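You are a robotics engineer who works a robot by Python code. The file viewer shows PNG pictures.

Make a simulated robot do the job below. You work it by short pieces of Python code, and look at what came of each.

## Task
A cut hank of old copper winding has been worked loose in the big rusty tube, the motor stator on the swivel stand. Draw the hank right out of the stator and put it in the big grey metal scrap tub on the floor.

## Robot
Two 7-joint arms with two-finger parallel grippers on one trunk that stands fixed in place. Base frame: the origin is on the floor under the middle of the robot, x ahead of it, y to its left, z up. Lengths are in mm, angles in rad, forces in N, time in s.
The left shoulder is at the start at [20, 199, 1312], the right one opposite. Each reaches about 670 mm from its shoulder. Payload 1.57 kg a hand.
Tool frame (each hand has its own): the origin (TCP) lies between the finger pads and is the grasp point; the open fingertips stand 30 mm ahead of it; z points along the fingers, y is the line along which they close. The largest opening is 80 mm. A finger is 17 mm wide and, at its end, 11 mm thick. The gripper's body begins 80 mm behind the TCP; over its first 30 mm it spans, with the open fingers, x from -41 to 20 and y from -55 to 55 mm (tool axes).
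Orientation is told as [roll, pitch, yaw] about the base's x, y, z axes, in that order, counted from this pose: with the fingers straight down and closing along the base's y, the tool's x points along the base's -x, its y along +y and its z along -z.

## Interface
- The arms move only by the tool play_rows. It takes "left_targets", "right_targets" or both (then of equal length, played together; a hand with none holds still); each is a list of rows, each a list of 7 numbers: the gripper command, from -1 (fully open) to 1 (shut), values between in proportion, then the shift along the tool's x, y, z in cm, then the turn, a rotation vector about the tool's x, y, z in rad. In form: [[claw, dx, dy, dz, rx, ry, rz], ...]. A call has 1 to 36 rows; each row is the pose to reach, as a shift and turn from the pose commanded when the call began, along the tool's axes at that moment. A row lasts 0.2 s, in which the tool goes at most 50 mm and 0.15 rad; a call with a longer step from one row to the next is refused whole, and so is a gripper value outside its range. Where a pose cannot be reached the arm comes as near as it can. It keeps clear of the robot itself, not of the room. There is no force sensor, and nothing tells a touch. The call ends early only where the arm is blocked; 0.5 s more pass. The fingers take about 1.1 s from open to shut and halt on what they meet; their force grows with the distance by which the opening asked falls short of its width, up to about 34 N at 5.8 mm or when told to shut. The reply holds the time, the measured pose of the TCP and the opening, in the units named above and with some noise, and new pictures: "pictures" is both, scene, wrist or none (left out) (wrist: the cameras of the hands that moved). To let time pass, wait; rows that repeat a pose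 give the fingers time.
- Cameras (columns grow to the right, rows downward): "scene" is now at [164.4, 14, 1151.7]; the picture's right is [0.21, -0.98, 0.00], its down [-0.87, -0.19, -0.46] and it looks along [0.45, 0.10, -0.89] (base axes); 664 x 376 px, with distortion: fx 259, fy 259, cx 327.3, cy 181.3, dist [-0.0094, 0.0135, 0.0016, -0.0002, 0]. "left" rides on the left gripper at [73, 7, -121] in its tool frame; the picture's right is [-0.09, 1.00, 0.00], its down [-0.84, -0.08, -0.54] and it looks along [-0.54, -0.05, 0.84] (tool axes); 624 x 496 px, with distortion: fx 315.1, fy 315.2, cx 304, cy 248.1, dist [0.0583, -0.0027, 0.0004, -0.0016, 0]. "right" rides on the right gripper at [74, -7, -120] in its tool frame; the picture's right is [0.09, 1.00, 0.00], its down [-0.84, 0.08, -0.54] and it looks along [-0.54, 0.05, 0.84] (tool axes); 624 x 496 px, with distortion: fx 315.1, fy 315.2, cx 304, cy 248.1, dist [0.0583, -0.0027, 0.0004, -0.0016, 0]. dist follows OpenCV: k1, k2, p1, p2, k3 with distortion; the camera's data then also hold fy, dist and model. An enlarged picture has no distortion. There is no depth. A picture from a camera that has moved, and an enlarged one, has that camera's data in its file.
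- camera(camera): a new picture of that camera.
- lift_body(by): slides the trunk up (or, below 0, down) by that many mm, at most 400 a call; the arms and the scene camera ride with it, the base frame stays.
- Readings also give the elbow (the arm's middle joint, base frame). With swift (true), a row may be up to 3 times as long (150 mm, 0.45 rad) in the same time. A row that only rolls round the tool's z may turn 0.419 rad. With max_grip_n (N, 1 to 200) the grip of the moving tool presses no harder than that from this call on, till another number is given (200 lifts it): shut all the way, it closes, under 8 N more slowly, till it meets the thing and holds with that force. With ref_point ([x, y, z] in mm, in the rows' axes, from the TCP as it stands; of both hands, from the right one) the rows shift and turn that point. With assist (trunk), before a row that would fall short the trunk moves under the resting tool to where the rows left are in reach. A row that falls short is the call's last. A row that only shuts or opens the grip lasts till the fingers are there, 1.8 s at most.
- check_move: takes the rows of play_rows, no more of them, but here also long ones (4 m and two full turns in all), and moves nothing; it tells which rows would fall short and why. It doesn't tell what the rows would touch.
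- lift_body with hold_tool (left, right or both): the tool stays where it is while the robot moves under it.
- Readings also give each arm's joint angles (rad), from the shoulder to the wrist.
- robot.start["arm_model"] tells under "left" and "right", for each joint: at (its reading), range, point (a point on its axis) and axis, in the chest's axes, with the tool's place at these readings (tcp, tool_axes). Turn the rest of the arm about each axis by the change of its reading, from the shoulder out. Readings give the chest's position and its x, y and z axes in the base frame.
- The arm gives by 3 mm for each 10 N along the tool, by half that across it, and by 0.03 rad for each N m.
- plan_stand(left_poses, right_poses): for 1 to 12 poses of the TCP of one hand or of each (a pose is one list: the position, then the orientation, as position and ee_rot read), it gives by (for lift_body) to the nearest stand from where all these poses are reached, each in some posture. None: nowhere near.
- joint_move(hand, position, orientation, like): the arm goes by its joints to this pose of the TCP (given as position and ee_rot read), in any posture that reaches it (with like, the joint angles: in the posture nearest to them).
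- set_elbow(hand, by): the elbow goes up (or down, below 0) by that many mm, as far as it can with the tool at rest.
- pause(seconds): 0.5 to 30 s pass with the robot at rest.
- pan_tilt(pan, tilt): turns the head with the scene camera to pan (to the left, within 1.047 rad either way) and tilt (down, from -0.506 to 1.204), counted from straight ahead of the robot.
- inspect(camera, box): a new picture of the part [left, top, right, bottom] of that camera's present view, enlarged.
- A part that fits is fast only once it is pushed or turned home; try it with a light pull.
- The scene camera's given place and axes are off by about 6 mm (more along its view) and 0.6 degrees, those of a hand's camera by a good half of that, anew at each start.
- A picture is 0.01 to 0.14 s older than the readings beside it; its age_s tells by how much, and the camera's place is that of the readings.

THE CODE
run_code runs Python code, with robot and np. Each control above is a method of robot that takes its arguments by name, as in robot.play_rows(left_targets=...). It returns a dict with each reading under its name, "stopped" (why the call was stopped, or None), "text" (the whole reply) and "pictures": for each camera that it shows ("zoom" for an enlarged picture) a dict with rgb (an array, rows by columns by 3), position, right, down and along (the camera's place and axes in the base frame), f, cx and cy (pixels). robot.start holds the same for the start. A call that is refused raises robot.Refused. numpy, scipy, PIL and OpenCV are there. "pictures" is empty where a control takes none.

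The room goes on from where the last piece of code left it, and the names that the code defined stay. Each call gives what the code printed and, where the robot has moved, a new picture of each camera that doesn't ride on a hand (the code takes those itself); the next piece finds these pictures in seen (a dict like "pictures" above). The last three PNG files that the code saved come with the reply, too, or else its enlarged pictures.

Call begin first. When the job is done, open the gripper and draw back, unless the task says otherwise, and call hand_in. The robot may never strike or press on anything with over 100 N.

Request:
begin()

```text
The code runs in /workdir/runs/start0.
clock: 0.0
left_position: [241.7, 335.6, 1126.0]
left_ee_rot: [0.001, -0.001, 0.003]
left_gripper_width: 79.9
left_joint angles: [0.168, 1.41, 0.04, 2.169, 1.557, -1.833, 0.607]
left_elbow: [51.3, 433.5, 1278.2]
right_position: [347.8, 1.9, 1150.4]
right_ee_rot: [0.0, -0.001, 0.001]
right_gripper_width: 80.0
right_joint angles: [1.562, 0.099, -1.354, 1.381, -1.62, 1.78, -1.868]
right_elbow: [261.3, -194.1, 1315.4]
trunk travel left (down, up): [-687.0, 553.0]
chest position: [1.0, -0.2, 1311.3]
chest axes: [[1.0, 0.0, 0.0], [0.0, 1.0, 0.0], [0.0, 0.0, 1.0]]
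head pan, tilt: [0.213, 1.096]
at 0 s; pictures: scene
```

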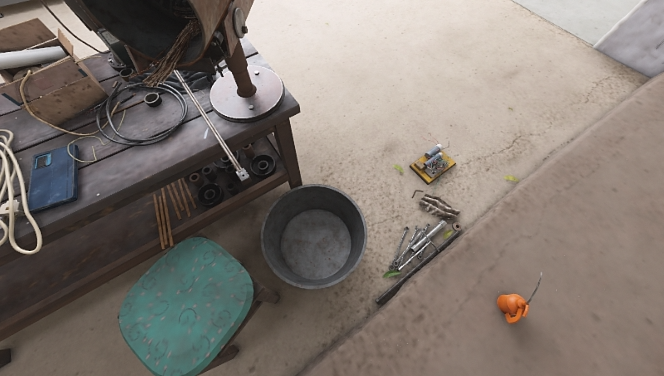

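```python
from PIL import Image
import json
print({k:v for k,v in robot.start.items() if k not in('pictures','text')})
def save(p,name,scale=1):
    im=Image.fromarray(np.asarray(p['rgb']).astype('uint8'))
    if scale!=1: im=im.resize((int(im.width*scale),int(im.height*scale)),Image.LANCZOS)
    im.save(name)
def info(p): return {k:(np.round(v,3).tolist() if not isinstance(v,str) else v) for k,v in p.items() if k!='rgb'}
S0=robot.start['pictures']['scene']
print(info(S0))
r=robot.pan_tilt(pan=0.55,tilt=0.6)
print(r['text'])
S1=r['pictures']['scene'];print(info(S1))
save(S1,'s1.png',2)
L=robot.camera(camera='left')['pictures']['left']; save(L,'l.png');print(info(L))
R=robot.camera(camera='right')['pictures']['right']; save(R,'r.png');print(info(R))
```

```text
{'stopped': None, 'clock': 0.0, 'left_position': [241.7, 335.6, 1126.0], 'left_ee_rot': [0.001, -0.001, 0.003], 'left_gripper_width': 79.9, 'left_joint angles': [0.168, 1.41, 0.04, 2.169, 1.557, -1.833, 0.607], 'left_elbow': [51.3, 433.5, 1278.2], 'right_position': [347.8, 1.9, 1150.4], 'right_ee_rot': [0.0, -0.001, 0.001], 'right_gripper_width': 80.0, 'right_joint angles': [1.562, 0.099, -1.354, 1.381, -1.62, 1.78, -1.868], 'right_elbow': [261.3, -194.1, 1315.4], 'trunk travel left (down, up)': [-687.0, 553.0], 'chest position': [1.0, -0.2, 1311.3], 'chest axes': [[1.0, 0.0, 0.0], [0.0, 1.0, 0.0], [0.0, 0.0, 1.0]], 'head pan, tilt': [0.213, 1.096], 'arm_model': {'left': {'at': [0.16755, 1.41058, 0.04084, 2.16875, 1.55701, -1.83329, 0.60755], 'range': [[-1.15192, 2.96706], [-0.40143, 2.56563], [-2.56563, 2.56563], [0.03491, 2.51327], [-2.86234, 2.86234], [-2.00713, 2.00713], [-3.00197, 3.00197]], 'point': [[20.0, 137.8, 0.0], [20.0, 198.9, 0.0], [21.9, 269.8, -11.3], [52.0, 435.2, -32.2], [123.1, 417.8, -14.3], [242.3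, 335.2, 24.6], [242.2, 335.2, -30.4]], 'axis': [[0.0, -1.0, 0.0], [0.986, 0.0, 0.1668], [-0.0266, -0.9872, 0.1573], [0.2047, -0.1594, -0.9658], [-0.7937, 0.5504, -0.2591], [-0.5699, -0.8217, 0.0005], [0.0006, 0.0002, 1.0]], 'slides': [False, False, False, False, False, False, False], 'tcp': [242.1, 335.2, -185.4], 'tool_axes': [[-1.0, -0.0012, 0.0006], [-0.0012, 1.0, -0.0002], [-0.0006, -0.0002, -1.0]]}, 'right': {'at': [1.56259, 0.09983, -1.35438, 1.37986, -1.62036, 1.78058, -1.8675], 'range': [[-1.15192, 2.96706], [-0.40143, 2.56563], [-2.56563, 2.56563], [0.03491, 2.51327], [-2.86234, 2.86234], [-2.00713, 2.00713], [-3.00197, 3.00197]], 'point': [[20.0, -137.8, 0.0], [20.0, -198.9, 0.0], [91.4, -206.1, -0.6], [260.6, -197.3, 3.6], [305.9, -138.6, 17.1], [348.9, 1.8, 48.4], [348.9, 1.8, -6.6]], 'axis': [[0.0, -1.0, 0.0], [-0.0082, 0.0, -1.0], [0.995, -0.0996, -0.0082], [-0.0134, -0.2136, 0.9768], [0.2861, 0.9353, 0.2084], [-0.9563, 0.2925, 0.0002], [-0.0001, 0.0002, -1.0]], 'slides': [False, False, False, False, False, False, False], 'tcp': [348.8, 1.8, -161.6], 'tool_axes': [[-1.0, 0.0001, 0.0001], [0.0001, 1.0, 0.0002], [-0.0001, 0.0002, -1.0]]}}}
{'position': [164.4, 14.0, 1151.7], 'right': [0.212, -0.977, 0.0], 'down': [-0.869, -0.188, -0.458], 'along': [0.447, 0.097, -0.889], 'f': 259.0, 'cx': 327.3, 'cy': 181.3, 'fy': 259.0, 'dist': [-0.009, 0.014, 0.002, -0.0, 0.0], 'model': 'radial', 'age_s': 0.04}
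clock: 1.3
left_position: [241.7, 335.5, 1126.0]
left_ee_rot: [0.001, -0.001, 0.003]
left_gripper_width: 79.9
left_joint angles: [0.168, 1.41, 0.04, 2.169, 1.557, -1.833, 0.607]
left_elbow: [51.1, 434.3, 1278.3]
right_position: [347.8, 1.9, 1150.4]
right_ee_rot: [0.0, -0.001, 0.001]
right_gripper_width: 80.0
right_joint angles: [1.562, 0.099, -1.354, 1.381, -1.62, 1.78, -1.868]
right_elbow: [261.3, -194.1, 1315.4]
trunk travel left (down, up): [-687.0, 553.0]
chest position: [1.0, -0.2, 1311.3]
chest axes: [[1.0, 0.0, 0.0], [0.0, 1.0, 0.0], [0.0, 0.0, 1.0]]
head pan, tilt: [0.55, 0.6]
{'position': [179.3, 48.7, 1191.9], 'right': [0.523, -0.852, 0.0], 'down': [-0.482, -0.296, -0.825], 'along': [0.703, 0.431, -0.565], 'f': 259.0, 'cx': 327.3, 'cy': 181.3, 'fy': 259.0, 'dist': [-0.009, 0.014, 0.002, -0.0, 0.0], 'model': 'radial', 'age_s': 0.032}
{'position': [168.0, 340.4, 1246.8], 'right': [0.09, 0.996, -0.002], 'down': [0.837, -0.075, 0.542], 'along': [0.54, -0.05, -0.84], 'f': 315.1, 'cx': 304.0, 'cy': 248.1, 'fy': 315.2, 'dist': [0.058, -0.003, 0.0, -0.002, 0.0], 'model': 'radial', 'age_s': 0.045}
{'position': [275.2, -4.3, 1271.2], 'right': [-0.091, 0.996, -0.0], 'down': [0.836, 0.076, 0.543], 'along': [0.54, 0.049, -0.84], 'f': 315.1, 'cx': 304.0, 'cy': 248.1, 'fy': 315.2, 'dist': [0.058, -0.003, 0.0, -0.002, 0.0], 'model': 'radial', 'age_s': 0.04}
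at 1 s; pictures: scene, s1.png, l.png, r.png
```

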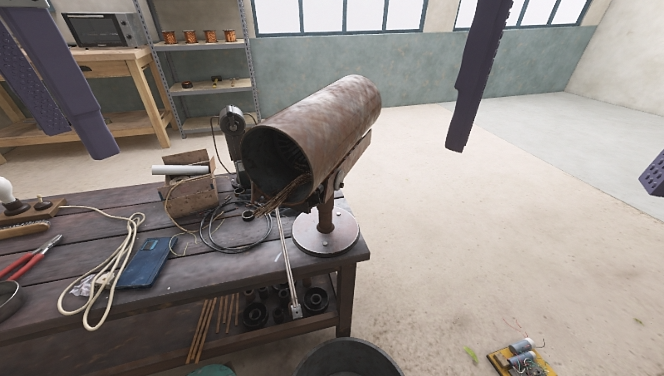

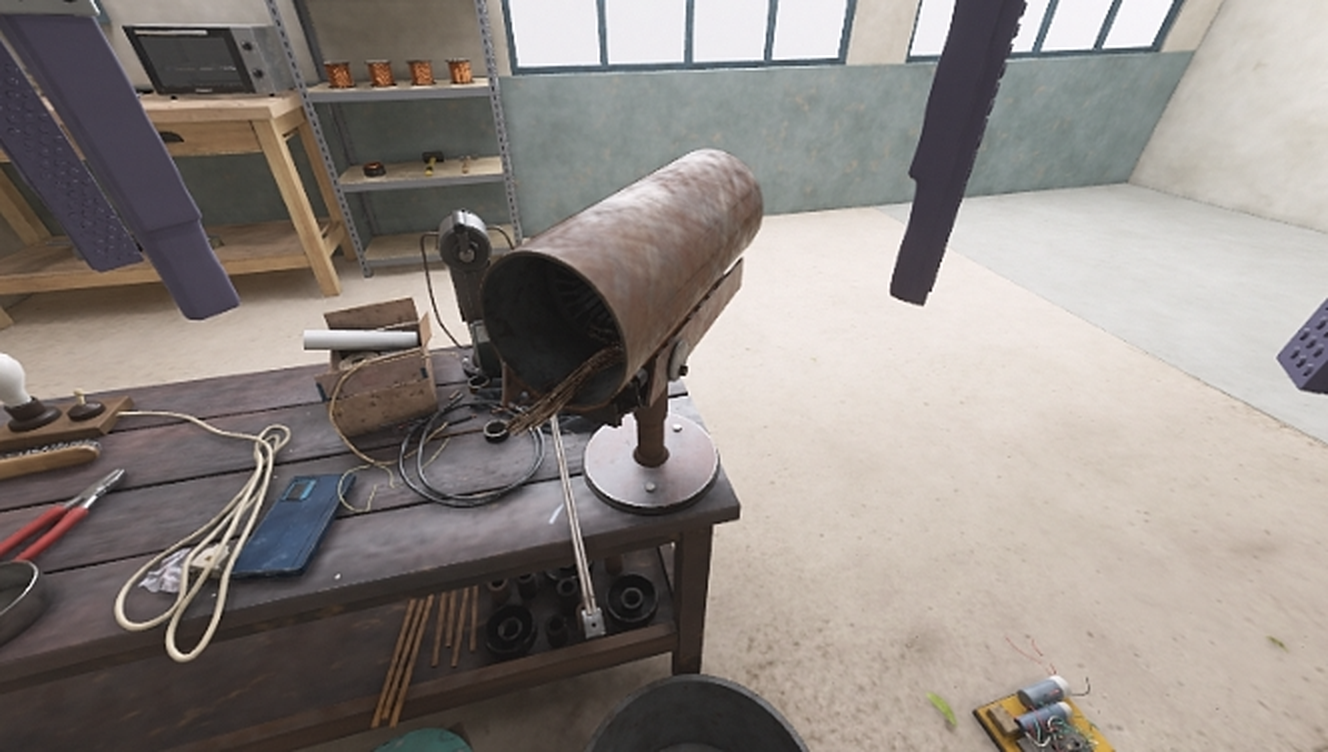

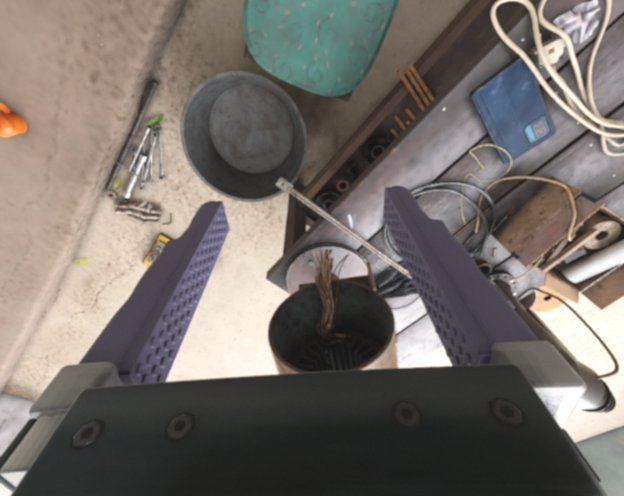

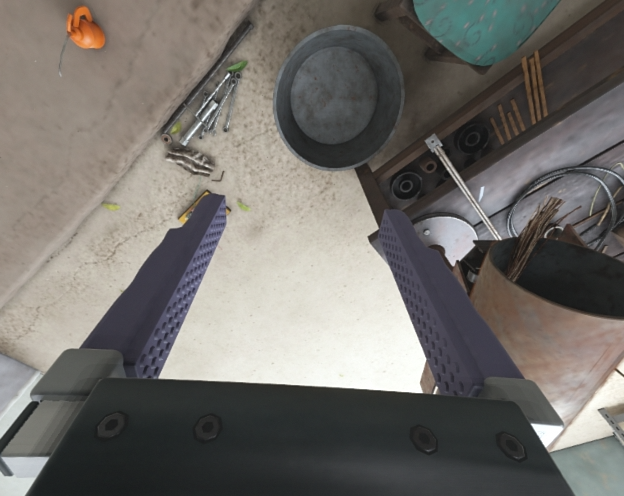

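```python
Z1=robot.inspect(camera='scene',box=[220,60,400,240])['pictures']['zoom'];save(Z1,'z1.png');print(info(Z1),Z1['rgb'].shape)
Z2=robot.inspect(camera='left',box=[250,220,410,380])['pictures']['zoom'];save(Z2,'z2.png');print(info(Z2),Z2['rgb'].shape)
Z3=robot.inspect(camera='right',box=[460,170,624,334])['pictures']['zoom'];save(Z3,'z3.png');print(info(Z3),Z3['rgb'].shape)
```

```text
{'position': [179.3, 48.7, 1191.9], 'right': [0.523, -0.852, 0.0], 'down': [-0.482, -0.296, -0.825], 'along': [0.703, 0.431, -0.565], 'f': 540.5, 'cx': 368.1, 'cy': 254.2, 'age_s': 0.032} (377, 664, 3)
{'position': [168.0, 340.4, 1246.8], 'right': [0.09, 0.996, -0.002], 'down': [0.837, -0.075, 0.542], 'along': [0.54, -0.05, -0.84], 'f': 987.0, 'cx': 231.1, 'cy': 87.8, 'age_s': 0.045} (497, 624, 3)
{'position': [275.2, -4.3, 1271.2], 'right': [-0.091, 0.996, -0.0], 'down': [0.836, 0.076, 0.543], 'along': [0.54, 0.049, -0.84], 'f': 969.8, 'cx': -318.9, 'cy': 236.5, 'age_s': 0.04} (497, 624, 3)
at 1 s; pictures: z1.png, z2.png, z3.png
```

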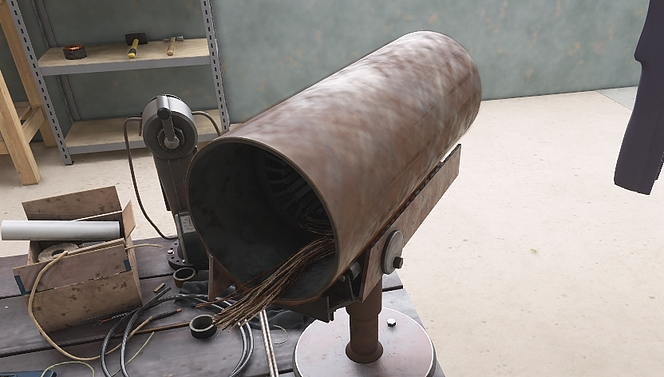

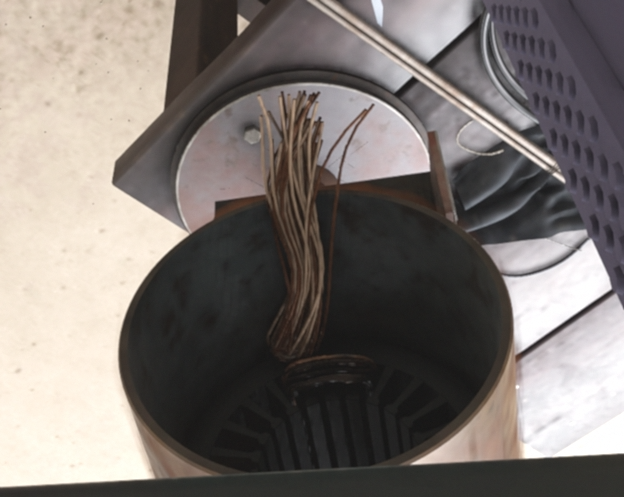

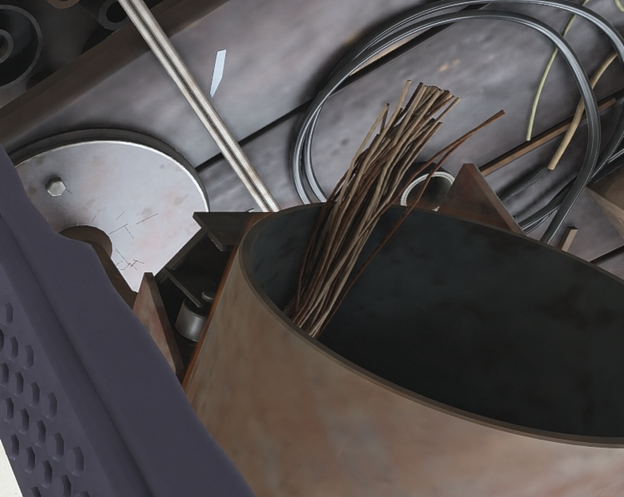

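```python
import cv2
from scipy.spatial.transform import Rotation as Rot
from scipy.optimize import least_squares
def ray(p,u,v):
    f=p['f'];fy=p.get('fy',f)
    if 'dist' in p:
        K=np.array([[f,0,p['cx']],[0,fy,p['cy']],[0,0,1.]])
        x,y=cv2.undistortPoints(np.array([[[u,v]]],float),K,np.array(p['dist'],float))[0,0]
    else: x,y=(u-p['cx'])/f,(v-p['cy'])/fy
    d=np.array(p['right'])*x+np.array(p['down'])*y+np.array(p['along'])
    return np.array(p['position'],float),d/np.linalg.norm(d)
def proj(p,X):
    X=np.atleast_2d(X)-np.array(p['position'])
    c=X@np.array([p['right'],p['down'],p['along']]).T
    f=p['f'];fy=p.get('fy',f)
    K=np.array([[f,0,p['cx']],[0,fy,p['cy']],[0,0,1.]])
    return cv2.projectPoints(c.reshape(-1,1,3),np.zeros(3),np.zeros(3),K,np.array(p.get('dist',[0]*5),float))[0].reshape(-1,2)
def tri(*obs):
    A=np.zeros((3,3));b=np.zeros(3);rs=[]
    for p,u,v in obs:
        o,d=ray(p,u,v);M=np.eye(3)-np.outer(d,d);A+=M;b+=M@o;rs.append((o,M))
    X=np.linalg.solve(A,b)
    return X.round(1),[round(float(np.linalg.norm(M@(X-o))),1) for o,M in rs]
def onz(p,u,v,z):
    o,d=ray(p,u,v);return (o+d*(z-o[2])/d[2]).round(1)
print('stray wire tip',tri((Z1,196,306),(Z2,373,105),(Z3,503,113)))
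print('hank end',tri((Z1,219,323),(Z2,300,98),(Z3,432,93)))
print('bolt',tri((Z2,253,135),(Z3,55,186)))
print('table corner',tri((Z2,113,182),(S1,370,258),(S0,300,111)))
print('rod block',tri((S0,242,174),(L,284,184),(R,433,143)))
rim=[(Z1,[(188,185),(200,152),(232,138),(275,150),(312,185),(333,225),(338,255),(327,289),(295,303),(215,258),(196,222)]),
(Z2,[(119,355),(140,290),(200,233),(280,196),(350,190),(430,207),(490,260),(513,330),(500,390),(440,448),(180,452),(135,405)]),
(Z3,[(239,250),(260,218),(320,203),(420,207),(520,233),(600,265),(260,300),(330,360),(450,417),(580,447)])]
def res(x):
    c=x[:3];n=np.array([np.cos(x[4])*np.cos(x[3]),np.cos(x[4])*np.sin(x[3]),np.sin(x[4])]);out=[]
    for p,pts in rim:
        for u,v in pts:
            o,d=ray(p,u,v);t=((c-o)@n)/(d@n);out.append(np.linalg.norm(o+t*d-c)-x[5])
    return out
s=least_squares(res,[480,320,950,0,0,70]);print(s.x.round(3),np.round(s.fun,1))
tub=[(S0,[(261,235),(275,204),(313,184),(350,198),(367,235),(352,272),(313,289),(275,272)]),
(L,[(180,130),(200,85),(240,70),(285,88),(307,135),(290,180),(245,201),(200,180)]),
(R,[(273,100),(295,45),(340,24),(385,42),(405,90),(385,145),(335,170),(290,145)])]
def res2(x):
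    return [np.linalg.norm(onz2(p,u,v,x[2])[:2]-x[:2])-x[3] for p,pts in tub for u,v in pts]
def onz2(p,u,v,z):
    o,d=ray(p,u,v);return (o+d*(z-o[2])/d[2])
s2=least_squares(res2,[400,100,200,170]);print(s2.x.round(1),np.round(s2.fun,1))
```

```text
stray wire tip (array([427.4, 383.7, 870.4]), [3.7, 2.5, 4.8])
hank end (array([422.5, 350.4, 867.6]), [3.6, 2.4, 4.4])
bolt (array([619.7, 316.6, 619.1]), [2.3, 2.3])
table corner (array([656.8, 197.7, 596.7]), [11.0, 1.6, 9.5])
rod block (array([418.6, 275.9, 604. ]), [4.4, 4.0, 6.5])
[ 4.91296e+02  3.50460e+02  9.35449e+02  8.70000e-02 -9.00000e-03
  8.44460e+01] [  4.7   1.7  -2.6  -6.4 -10.5 -10.4  -7.8  -2.    3.2   7.4   4.4   6.7
   5.4   2.    2.7   1.2   0.6  -3.2  -2.8  -0.8  -1.2   2.3   4.5   0.8
  -1.6  -5.8  -5.4  -4.6  -1.6   2.6   5.    6.1   5.6]
[428.1 119.9 185.2 202.8] [  1.3  -4.    2.1  -4.2  -4.2  -4.   -1.5  -2.2   1.7  -0.6   4.6  10.5
   3.6 -12.9   0.8   6.5   4.1   0.4  -4.2  -5.1  -0.4   2.4   7.5  -2.2]
at 1 s; pictures: none, as the robot has not moved
```

```python
for nm,(u,v) in dict(corner=(300,111),e1=(150,182),e2=(0,250)).items(): print(nm,onz(S0,u,v,600))
print('stool',tri((S0,186,310),(L,318,20)), [onz(S0,u,v,430) for u,v in [(200,237),(254,290),(120,320),(170,375)]])
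print('tubfloor',tri((S0,316,245),(L,252,128),(R,333,96)))
print('leg foot',tri((S0,297,187),(R,366,168)))
r=robot.pan_tilt(pan=1.0,tilt=1.2);S2=r['pictures']['scene'];save(S2,'s2.png',1.5)
r=robot.pan_tilt(pan=-0.6,tilt=1.2);S3=r['pictures']['scene'];save(S3,'s3.png',1.5)
r=robot.pan_tilt(pan=0.6,tilt=0.7);S4=r['pictures']['scene']
```

```text
corner [641.4 195.3 600. ]
e1 [350.6 488.9 600. ]
e2 [143.3 703.3 600. ]
stool (array([118.2, 369.7, 415.5]), [19.2, 19.2]) [array([278.7, 406.5, 430. ]), array([179.7, 210.6, 430. ]), array([ 47.5, 508. , 430. ]), array([-27. , 335.4, 430. ])]
tubfloor (array([426.4, 118.9, -15.7]), [3.8, 5.0, 5.7])
leg foot (array([675.8, 280.7,  12.5]), [4.3, 4.3])
at 7 s; pictures: scene, s2.png, s3.png
```

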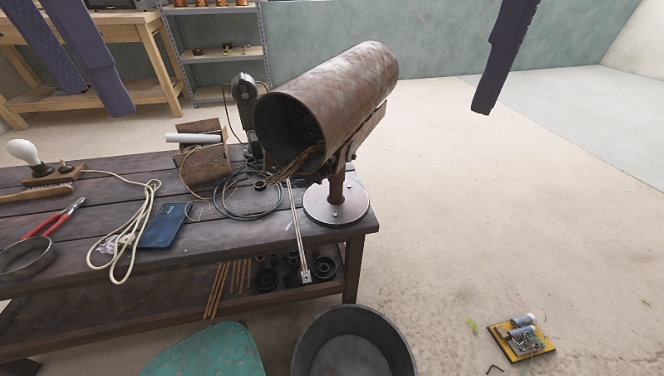

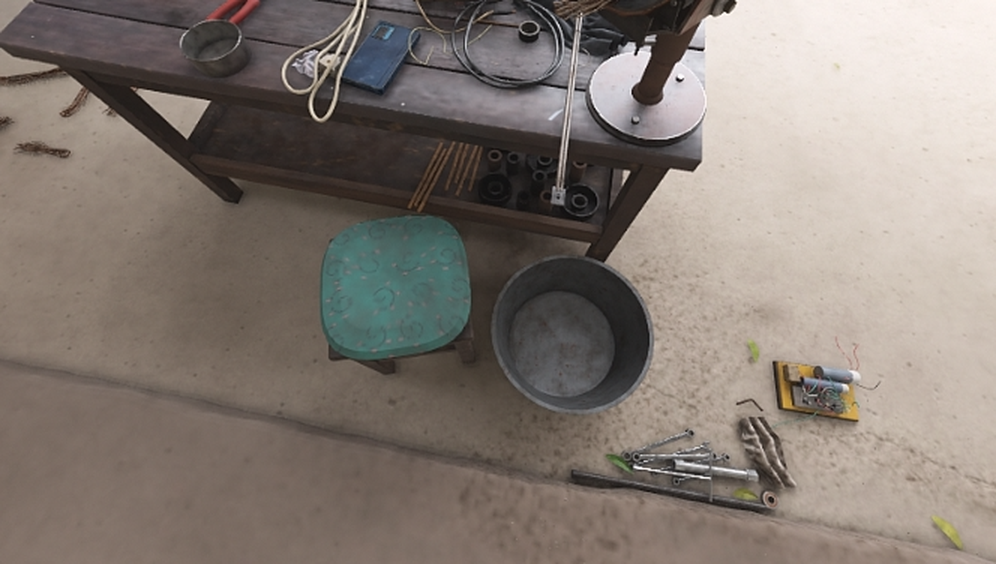

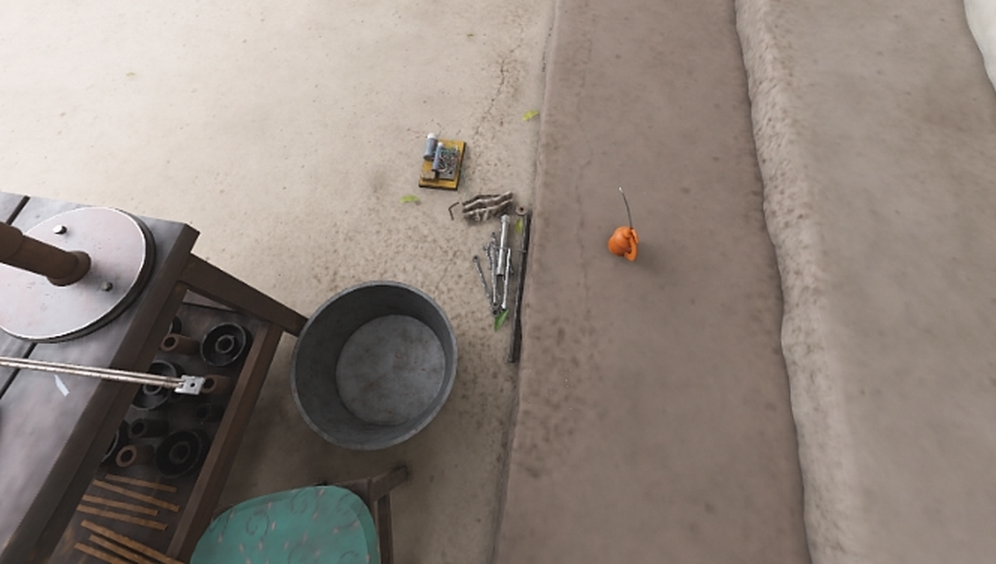

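```python
R0=np.diag([-1.,1,-1])
def Rm(rpy): return Rot.from_euler('xyz',rpy).as_matrix()@R0
state={'last':r}
grip={'left':-1.0,'right':-1.0}
def upd(r):
    if 'left_position' in r: state['last']=r
    return r
def cur(h):
    r=state['last'];return np.array(r[h+'_position'],float),Rm(r[h+'_ee_rot'])
def rows_to(h,wps,step=25,astep=0.1,g=None,start=None):
    p0,Ra=cur(h) if start is None else start
    g=grip[h] if g is None else g
    rows=[];pp,Rp=p0,Ra
    for p,rpy in wps:
        p=np.array(p,float);Rb=Rm(rpy) if np.ndim(rpy)==1 else rpy
        rv=Rot.from_matrix(Rp.T@Rb).as_rotvec()
        n=max(1,int(np.ceil(max(np.linalg.norm(p-pp)/step,np.linalg.norm(rv)/astep))))
        for i in range(1,n+1):
            q=pp+(p-pp)*i/n;Rq=Rp@Rot.from_rotvec(rv*i/n).as_matrix()
            rows.append([g]+(Ra.T@(q-p0)/10).tolist()+Rot.from_matrix(Ra.T@Rq).as_rotvec().tolist())
        pp,Rp=p,Rb
    return rows
def brief(r,h):
    print(h,r[h+'_position'],r[h+'_ee_rot'],'w',r[h+'_gripper_width'],'q',r[h+'_joint angles'],'elb',r[h+'_elbow'],'chest',r['chest position'],'stopped',r['stopped'])
def move(h,wps,step=25,astep=0.1,g=None,pictures='none',**kw):
    if g is not None: grip[h]=g
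    rows=rows_to(h,wps,step,astep)
    r=upd(robot.play_rows(**{h+'_targets':rows},pictures=pictures,**kw));brief(r,h);return r
def check(h,wps,step=50,astep=0.15):
    r=robot.check_move(**{h+'_targets':rows_to(h,wps,step,astep)});print(r['text']);return r
def cam(c):
    return robot.camera(camera=c)['pictures'][c]
def zoom(c,box): return robot.inspect(camera=c,box=box)['pictures']['zoom']
r=upd(robot.lift_body(by=-80));brief(r,'left')
check('left',[([340,345,900],[0,-0.785,0])])
```

```text
left [241.2, 335.1, 1046.9] [0.001, -0.001, 0.003] w 79.9 q [0.159, 1.412, 0.045, 2.171, 1.557, -1.829, 0.609] elb [52.6, 432.7, 1201.1] chest [-1.2, -0.3, 1233.5] stopped None
every row is in reach
at 8 s; pictures: scene
```

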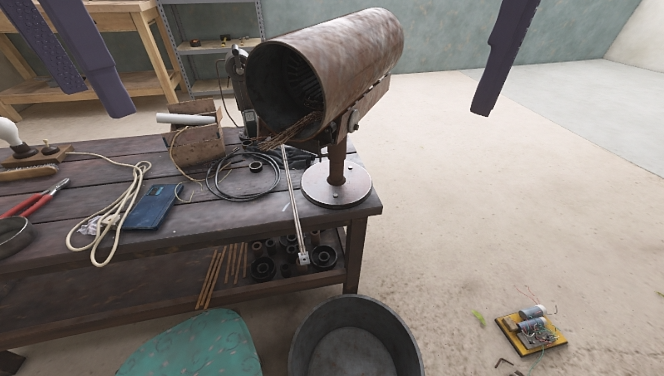

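```python
r=move('left',[([330,345,900],[0,-0.785,0])],pictures='wrist')
L2=r['pictures']['left'];save(L2,'l.png',1.5)
Z4=zoom('left',[204,150,404,350]);save(Z4,'z4.png',1.5)
```

```text
left [330.7, 345.2, 901.2] [-0.001, -0.777, -0.005] w 79.9 q [-0.466, 0.682, 0.246, 2.042, 0.609, -0.846, 0.154] elb [-39.5, 354.9, 1059.5] chest [-1.2, -0.2, 1233.5] stopped None
at 10 s; pictures: scene, l.png, z4.png
```

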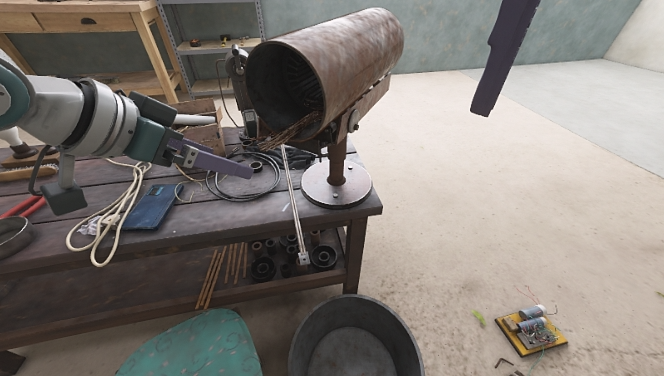

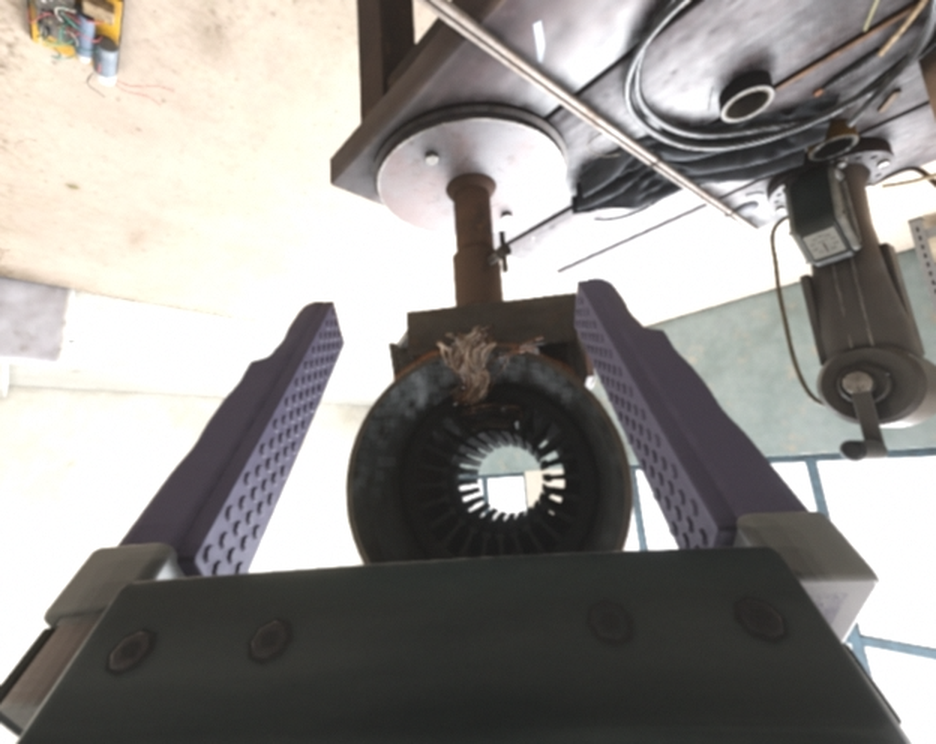

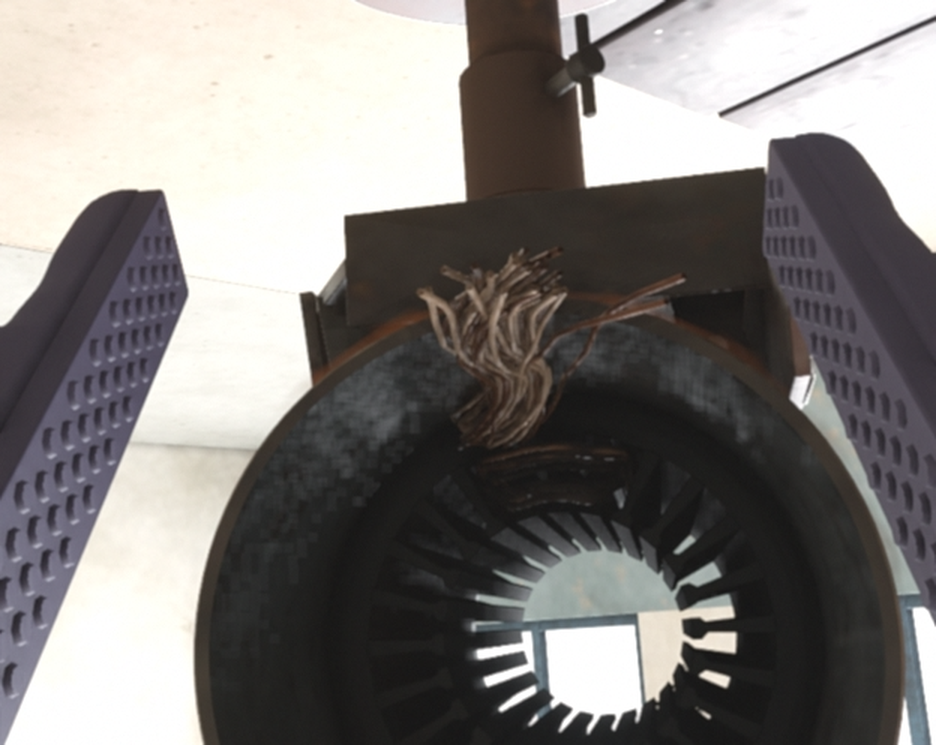

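```python
def gsave(p,name,g=0.5,scale=1.5,rot=False):
    a=(255*(np.asarray(p['rgb'])/255.)**g).astype('uint8')
    im=Image.fromarray(a)
    if rot: im=im.rotate(180)
    im.resize((int(im.width*scale),int(im.height*scale)),Image.LANCZOS).save(name)
Z5=zoom('left',[280,235,384,345]);gsave(Z5,'z5.png',0.45)
Z6=zoom('scene',[240,50,350,160]);gsave(Z6,'z6.png',0.55,2)
gsave(Z2,'z2.png',0.5)
print(info(Z5),info(Z6),info(Z4))
```

```text
{'position': [194.1, 351.4, 934.4], 'right': [0.07, 0.995, 0.064], 'down': [0.216, -0.078, 0.973], 'along': [0.974, -0.054, -0.22], 'f': 1430.5, 'cx': 185.3, 'cy': 59.5, 'age_s': 0.03} {'position': [173.7, 50.6, 1104.2], 'right': [0.565, -0.825, -0.0], 'down': [-0.53, -0.363, -0.766], 'along': [0.632, 0.433, -0.643], 'f': 882.7, 'cx': 442.3, 'cy': 449.1, 'age_s': 0.017} {'position': [194.1, 351.4, 934.4], 'right': [0.07, 0.995, 0.064], 'down': [0.216, -0.078, 0.973], 'along': [0.974, -0.054, -0.22], 'f': 787.6, 'cx': 311.5, 'cy': 243.6, 'age_s': 0.03}
at 10 s; pictures: z5.png, z6.png, z2.png
```

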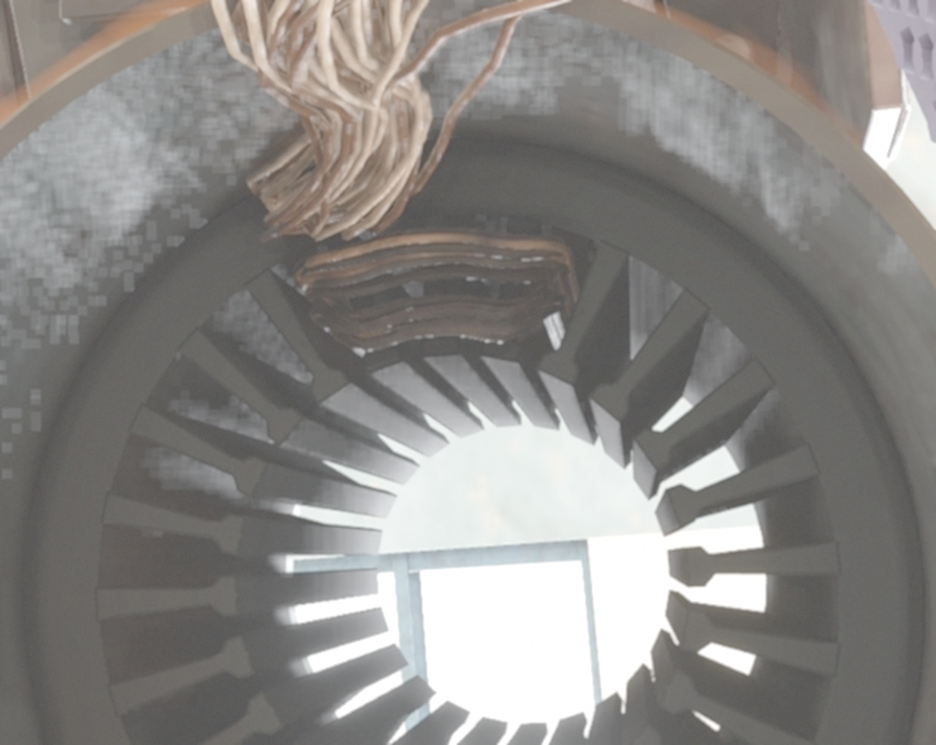

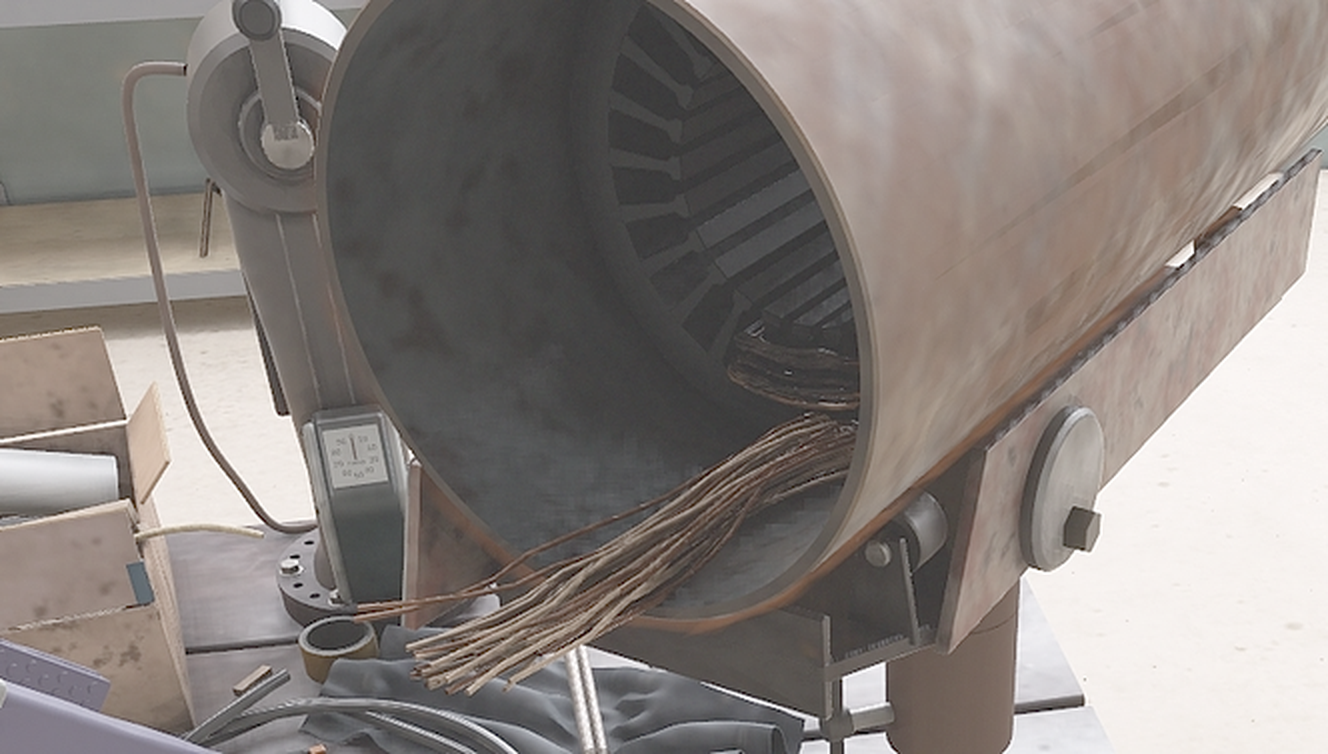

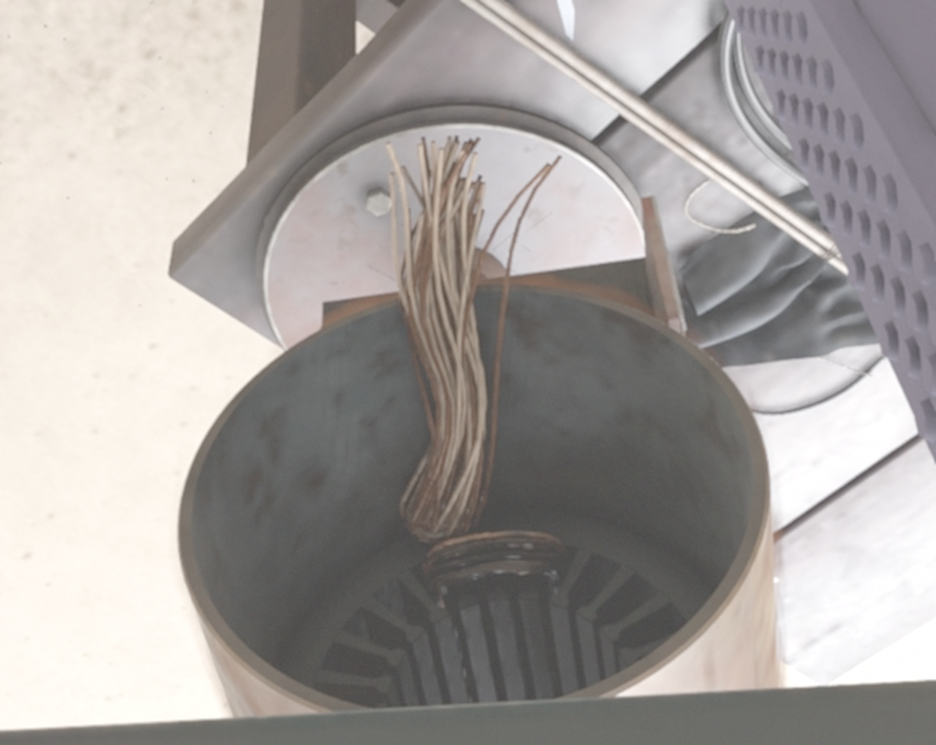

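```python
print('stray tip',tri((Z2,373,105),(Z4,684/1.5,279/1.5)), tri((Z2,373,105),(Z4,684/1.5,279/1.5),(Z6,356/2,613/2),(Z3,503,113)))
print('left stray',tri((Z2,260,96),(Z4,420/1.5,291/1.5)))
print('end',tri((Z2,300,98),(Z4,520/1.5,272/1.5),(Z6,440/2,675/2),(Z3,432,93)))
print('fold',tri((Z2,435/1.5,535/1.5),(Z4,490/1.5,440/1.5)),tri((Z2,435/1.5,535/1.5),(Z4,490/1.5,440/1.5),(Z6,840/2,425/2)))
print('endturn',tri((Z2,490/1.5,535/1.5),(Z5,430/1.5,238/1.5)))
print('bolt',tri((Z2,253,135),(L2,432/1.5,158/1.5)))
# automatic-ish outer rim points
rimL=[(Z2,[(119,355),(137,290),(200,229),(260,198),(350,186),(430,206),(490,257),(514,330),(502,390),(440,450),(180,454),(132,405)]),
(Z4,[(u/1.5,v/1.5) for u,v in [(196,640),(215,540),(262,445),(340,368),(420,322),(620,305),(720,345),(800,410),(870,510),(903,630),(900,720),(202,720)]])]
rim=rimL
s=least_squares(res,[480,320,950,0,0,70]);print(s.x.round(3),np.round(s.fun,1))
# far bore centre
print(ray(Z5,525/1.5,575/1.5), ray(Z5,468/1.5,585/1.5))
im=Image.fromarray(Z4['rgb']).copy()
from PIL import ImageDraw
def overlay(p,pts,name,scale=1.5,col=(0,255,0)):
    im=Image.fromarray(np.asarray(p['rgb']));im=im.resize((int(im.width*scale),int(im.height*scale)),Image.LANCZOS);d=ImageDraw.Draw(im)
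    for u,v in proj(p,np.array(pts,float))*scale: d.ellipse([u-2,v-2,u+2,v+2],fill=col)
    im.save(name)
def circ(c,n,r,N=48):
    n=np.array(n,float);a=np.cross(n,[0.01,0.02,1]);a/=np.linalg.norm(a);b=np.cross(n,a)
    return [np.array(c)+r*(a*np.cos(t)+b*np.sin(t)) for t in np.linspace(0,2*np.pi,N)]
x=s.x;n=np.array([np.cos(x[4])*np.cos(x[3]),np.cos(x[4])*np.sin(x[3]),np.sin(x[4])])
C=circ(x[:3],n,x[5])
overlay(Z4,C,'a.png');overlay(Z2,C,'b.png');overlay(Z6,C,'c.png')
```

```text
stray tip (array([427.3, 382.9, 867.2]), [0.6, 0.6]) (array([427.8, 384.4, 868.2]), [2.4, 1.4, 4.8, 5.3])
left stray (array([417.2, 330.6, 868.1]), [0.0, 0.0])
end (array([423.1, 350.9, 864.6]), [2.1, 0.7, 4.5, 4.9])
fold (array([587.2, 334.9, 871.6]), [0.5, 0.5]) (array([575.2, 336.6, 876. ]), [5.2, 2.5, 4.1])
endturn (array([583.9, 354.9, 876.1]), [0.7, 0.7])
bolt (array([623.5, 316.5, 610.1]), [0.9, 0.9])
[ 4.88193e+02  3.46633e+02  9.37502e+02  8.80000e-02 -1.80000e-02
  8.56940e+01] [ 0.9  0.6 -1.7  0.3  1.   0.3 -1.3 -0.6  1.4 -0.2 -1.1  0.5  0.2 -0.
  0.1 -0.6 -0.2  0.4  0.2 -0.1  0.2  0.1 -0.2 -0.1]
(array([194.1, 351.4, 934.4]), array([0.9991305 , 0.04109982, 0.00700353])) (array([194.1, 351.4, 934.4]), array([0.99983778, 0.01514014, 0.00975656]))
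at 10 s; pictures: a.png, b.png, c.png
```

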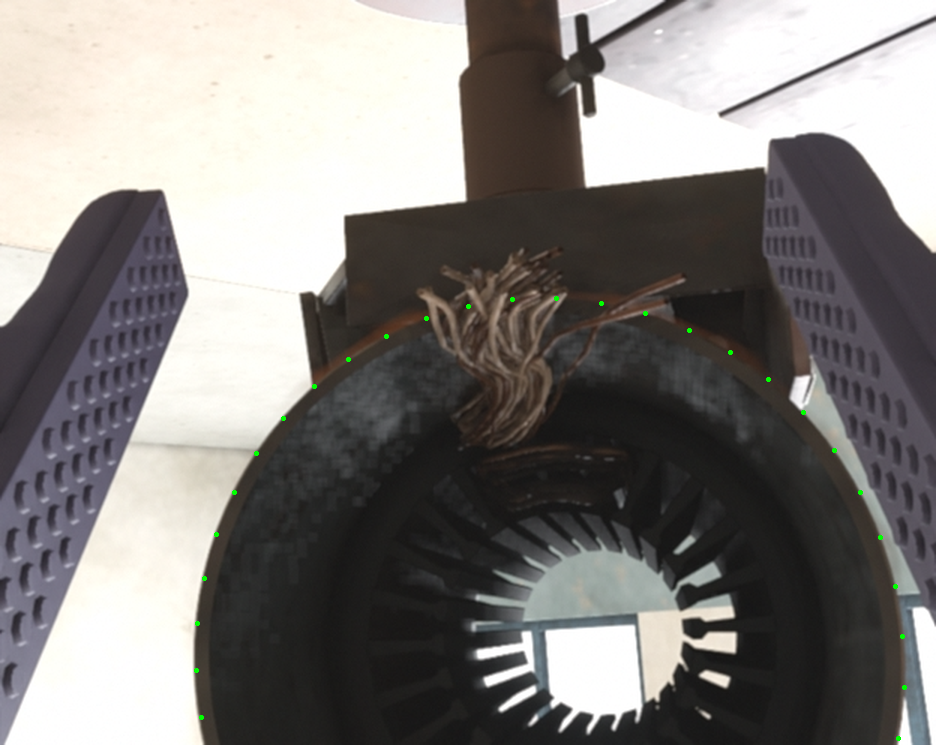

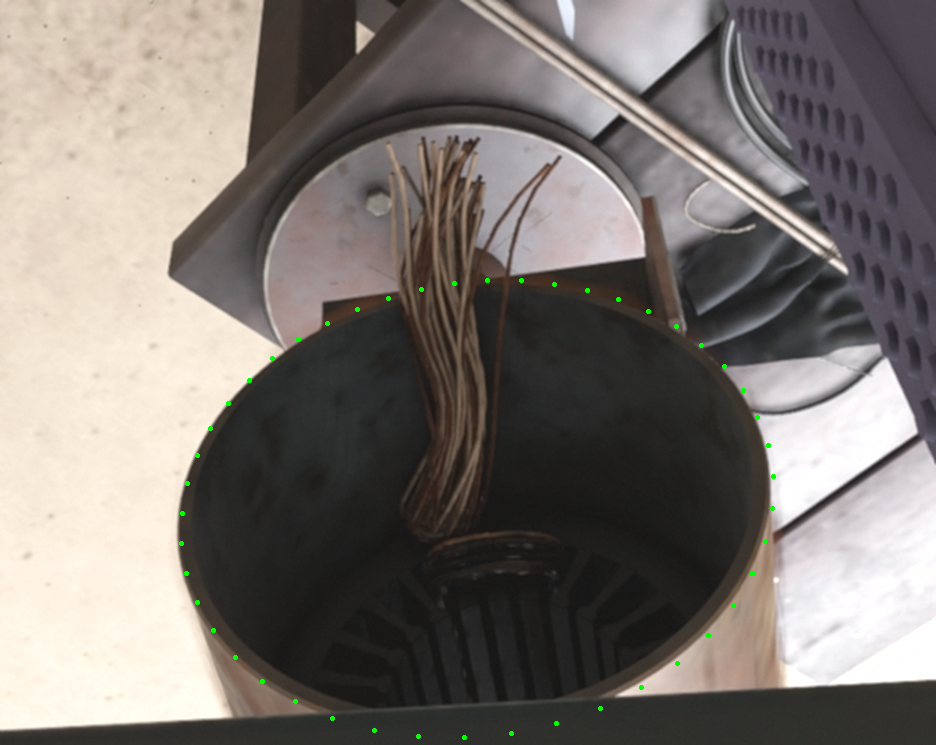

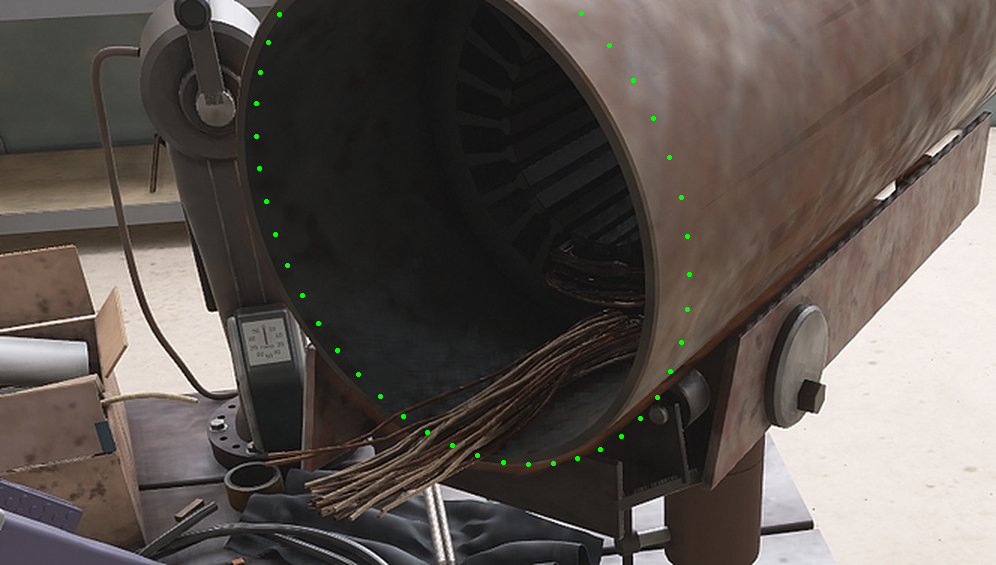

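```python
r=move('left',[([405,346,912],[0,-0.85,0])],step=15,pictures='wrist')
L3=r['pictures']['left'];save(L3,'l.png',1.5)
Z7=zoom('left',[214,130,414,330]);gsave(Z7,'z7.png',0.7)
overlay(Z7,[[x,346,868] for x in range(420,500,10)]+C,'a.png')
```

```text
left [403.9, 345.0, 911.4] [0.002, -0.856, 0.001] w 79.9 q [-0.124, 0.67, 0.073, 1.817, 0.576, -0.834, 0.131] elb [23.6, 350.5, 1040.6] chest [-1.3, -0.3, 1233.5] stopped None
at 12 s; pictures: scene, l.png, z7.png, a.png
```

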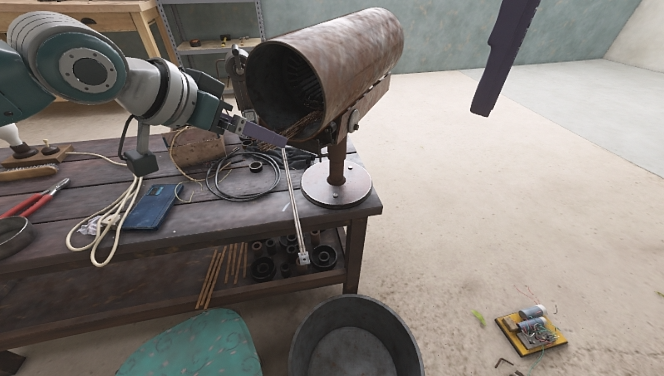

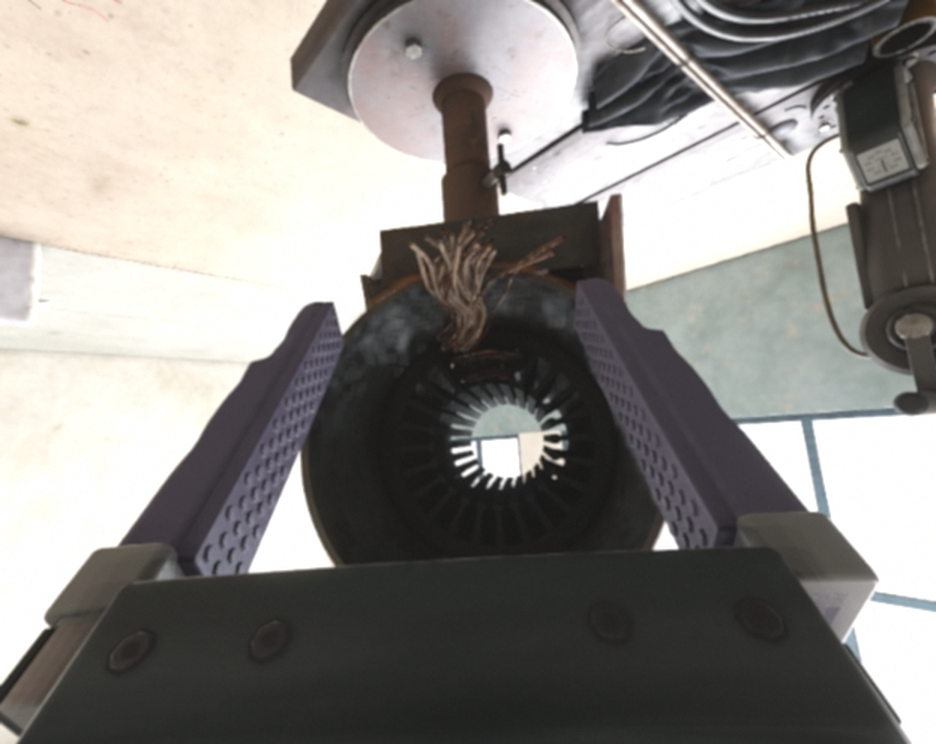

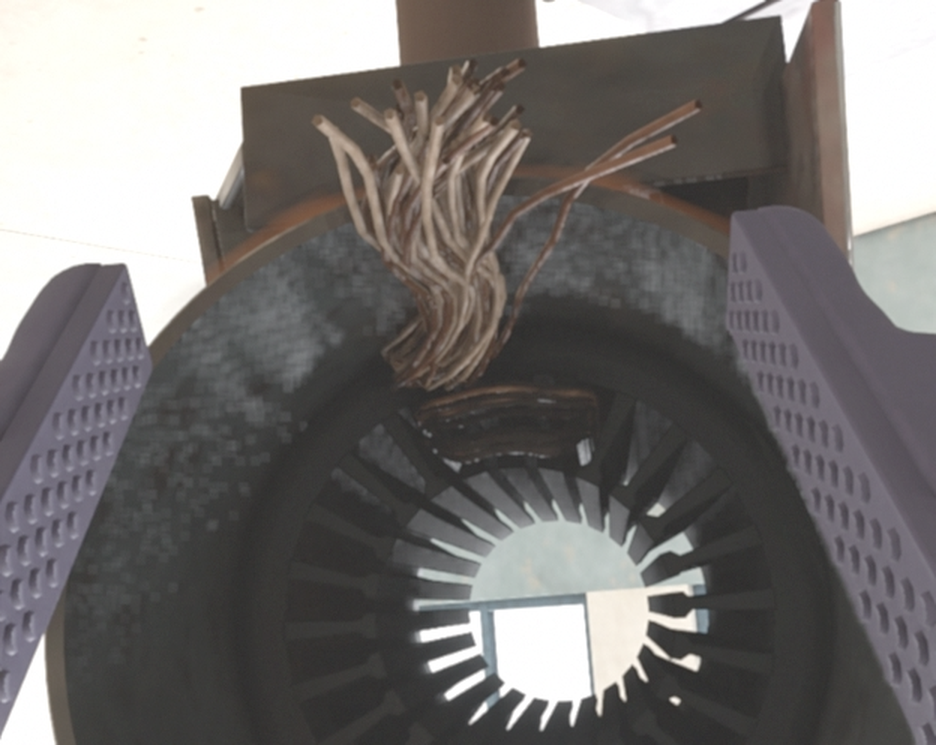

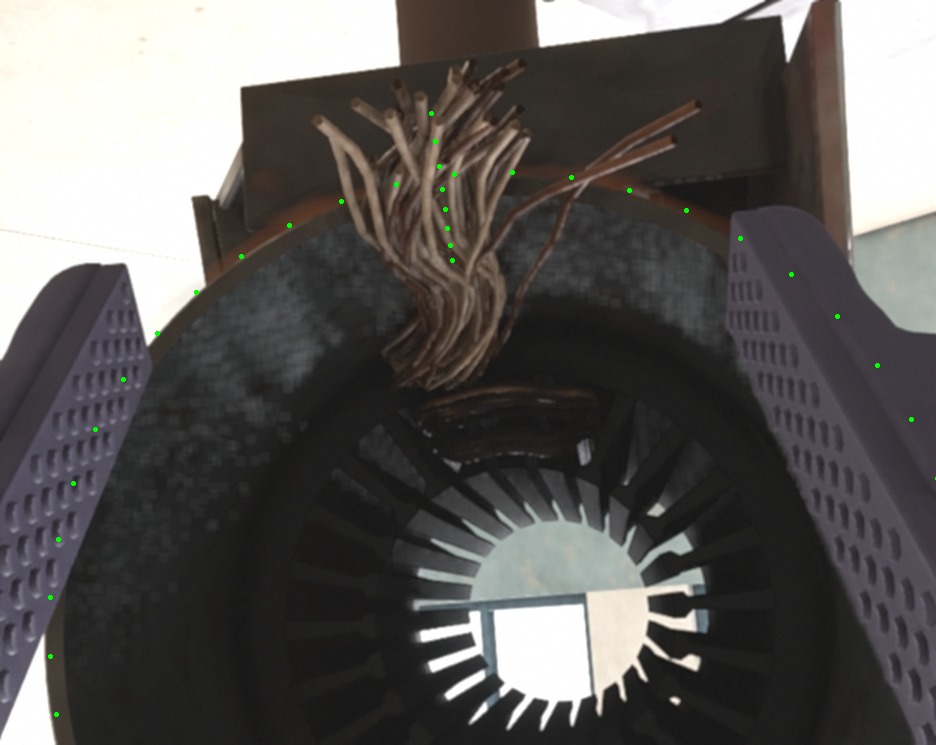

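```python
p,Rr=cur('left')
tips=[p+Rr@np.array([sx*8.5,sy*40,30]) for sx in(-1,1) for sy in(-1,1)]
print(proj(Z7,tips)*1.5)
print('stray',tri((Z2,373,105),(Z7,698/1.5,105/1.5)),tri((Z2,260,96),(Z7,318/1.5,121/1.5)))
r=move('left',[([450,345,869],[0,-0.85,0])],step=8,pictures='wrist')
L4=r['pictures']['left'];save(L4,'l.png',1.5)
Z8=zoom('scene',[230,85,340,195]);gsave(Z8,'z8.png',0.7,2)
R2=zoom('right',[424,200,624,400]);gsave(R2,'r2.png',0.8)
```

```text
[[172.94605299 368.45685421]
 [723.82837592 322.9780415 ]
 [147.15834837 261.81784003]
 [728.92416666 211.03640314]]
stray (array([427.1, 383. , 867.4]), [0.8, 0.8]) (array([416.5, 330.6, 869.1]), [0.0, 0.0])
left [450.4, 344.5, 869.9] [-0.004, -0.849, 0.005] w 79.9 q [0.136, 0.59, -0.096, 1.422, 0.606, -0.681, -0.005] elb [73.8, 327.4, 1037.8] chest [-1.2, -0.3, 1233.5] stopped None
at 14 s; pictures: scene, l.png, z8.png, r2.png
```

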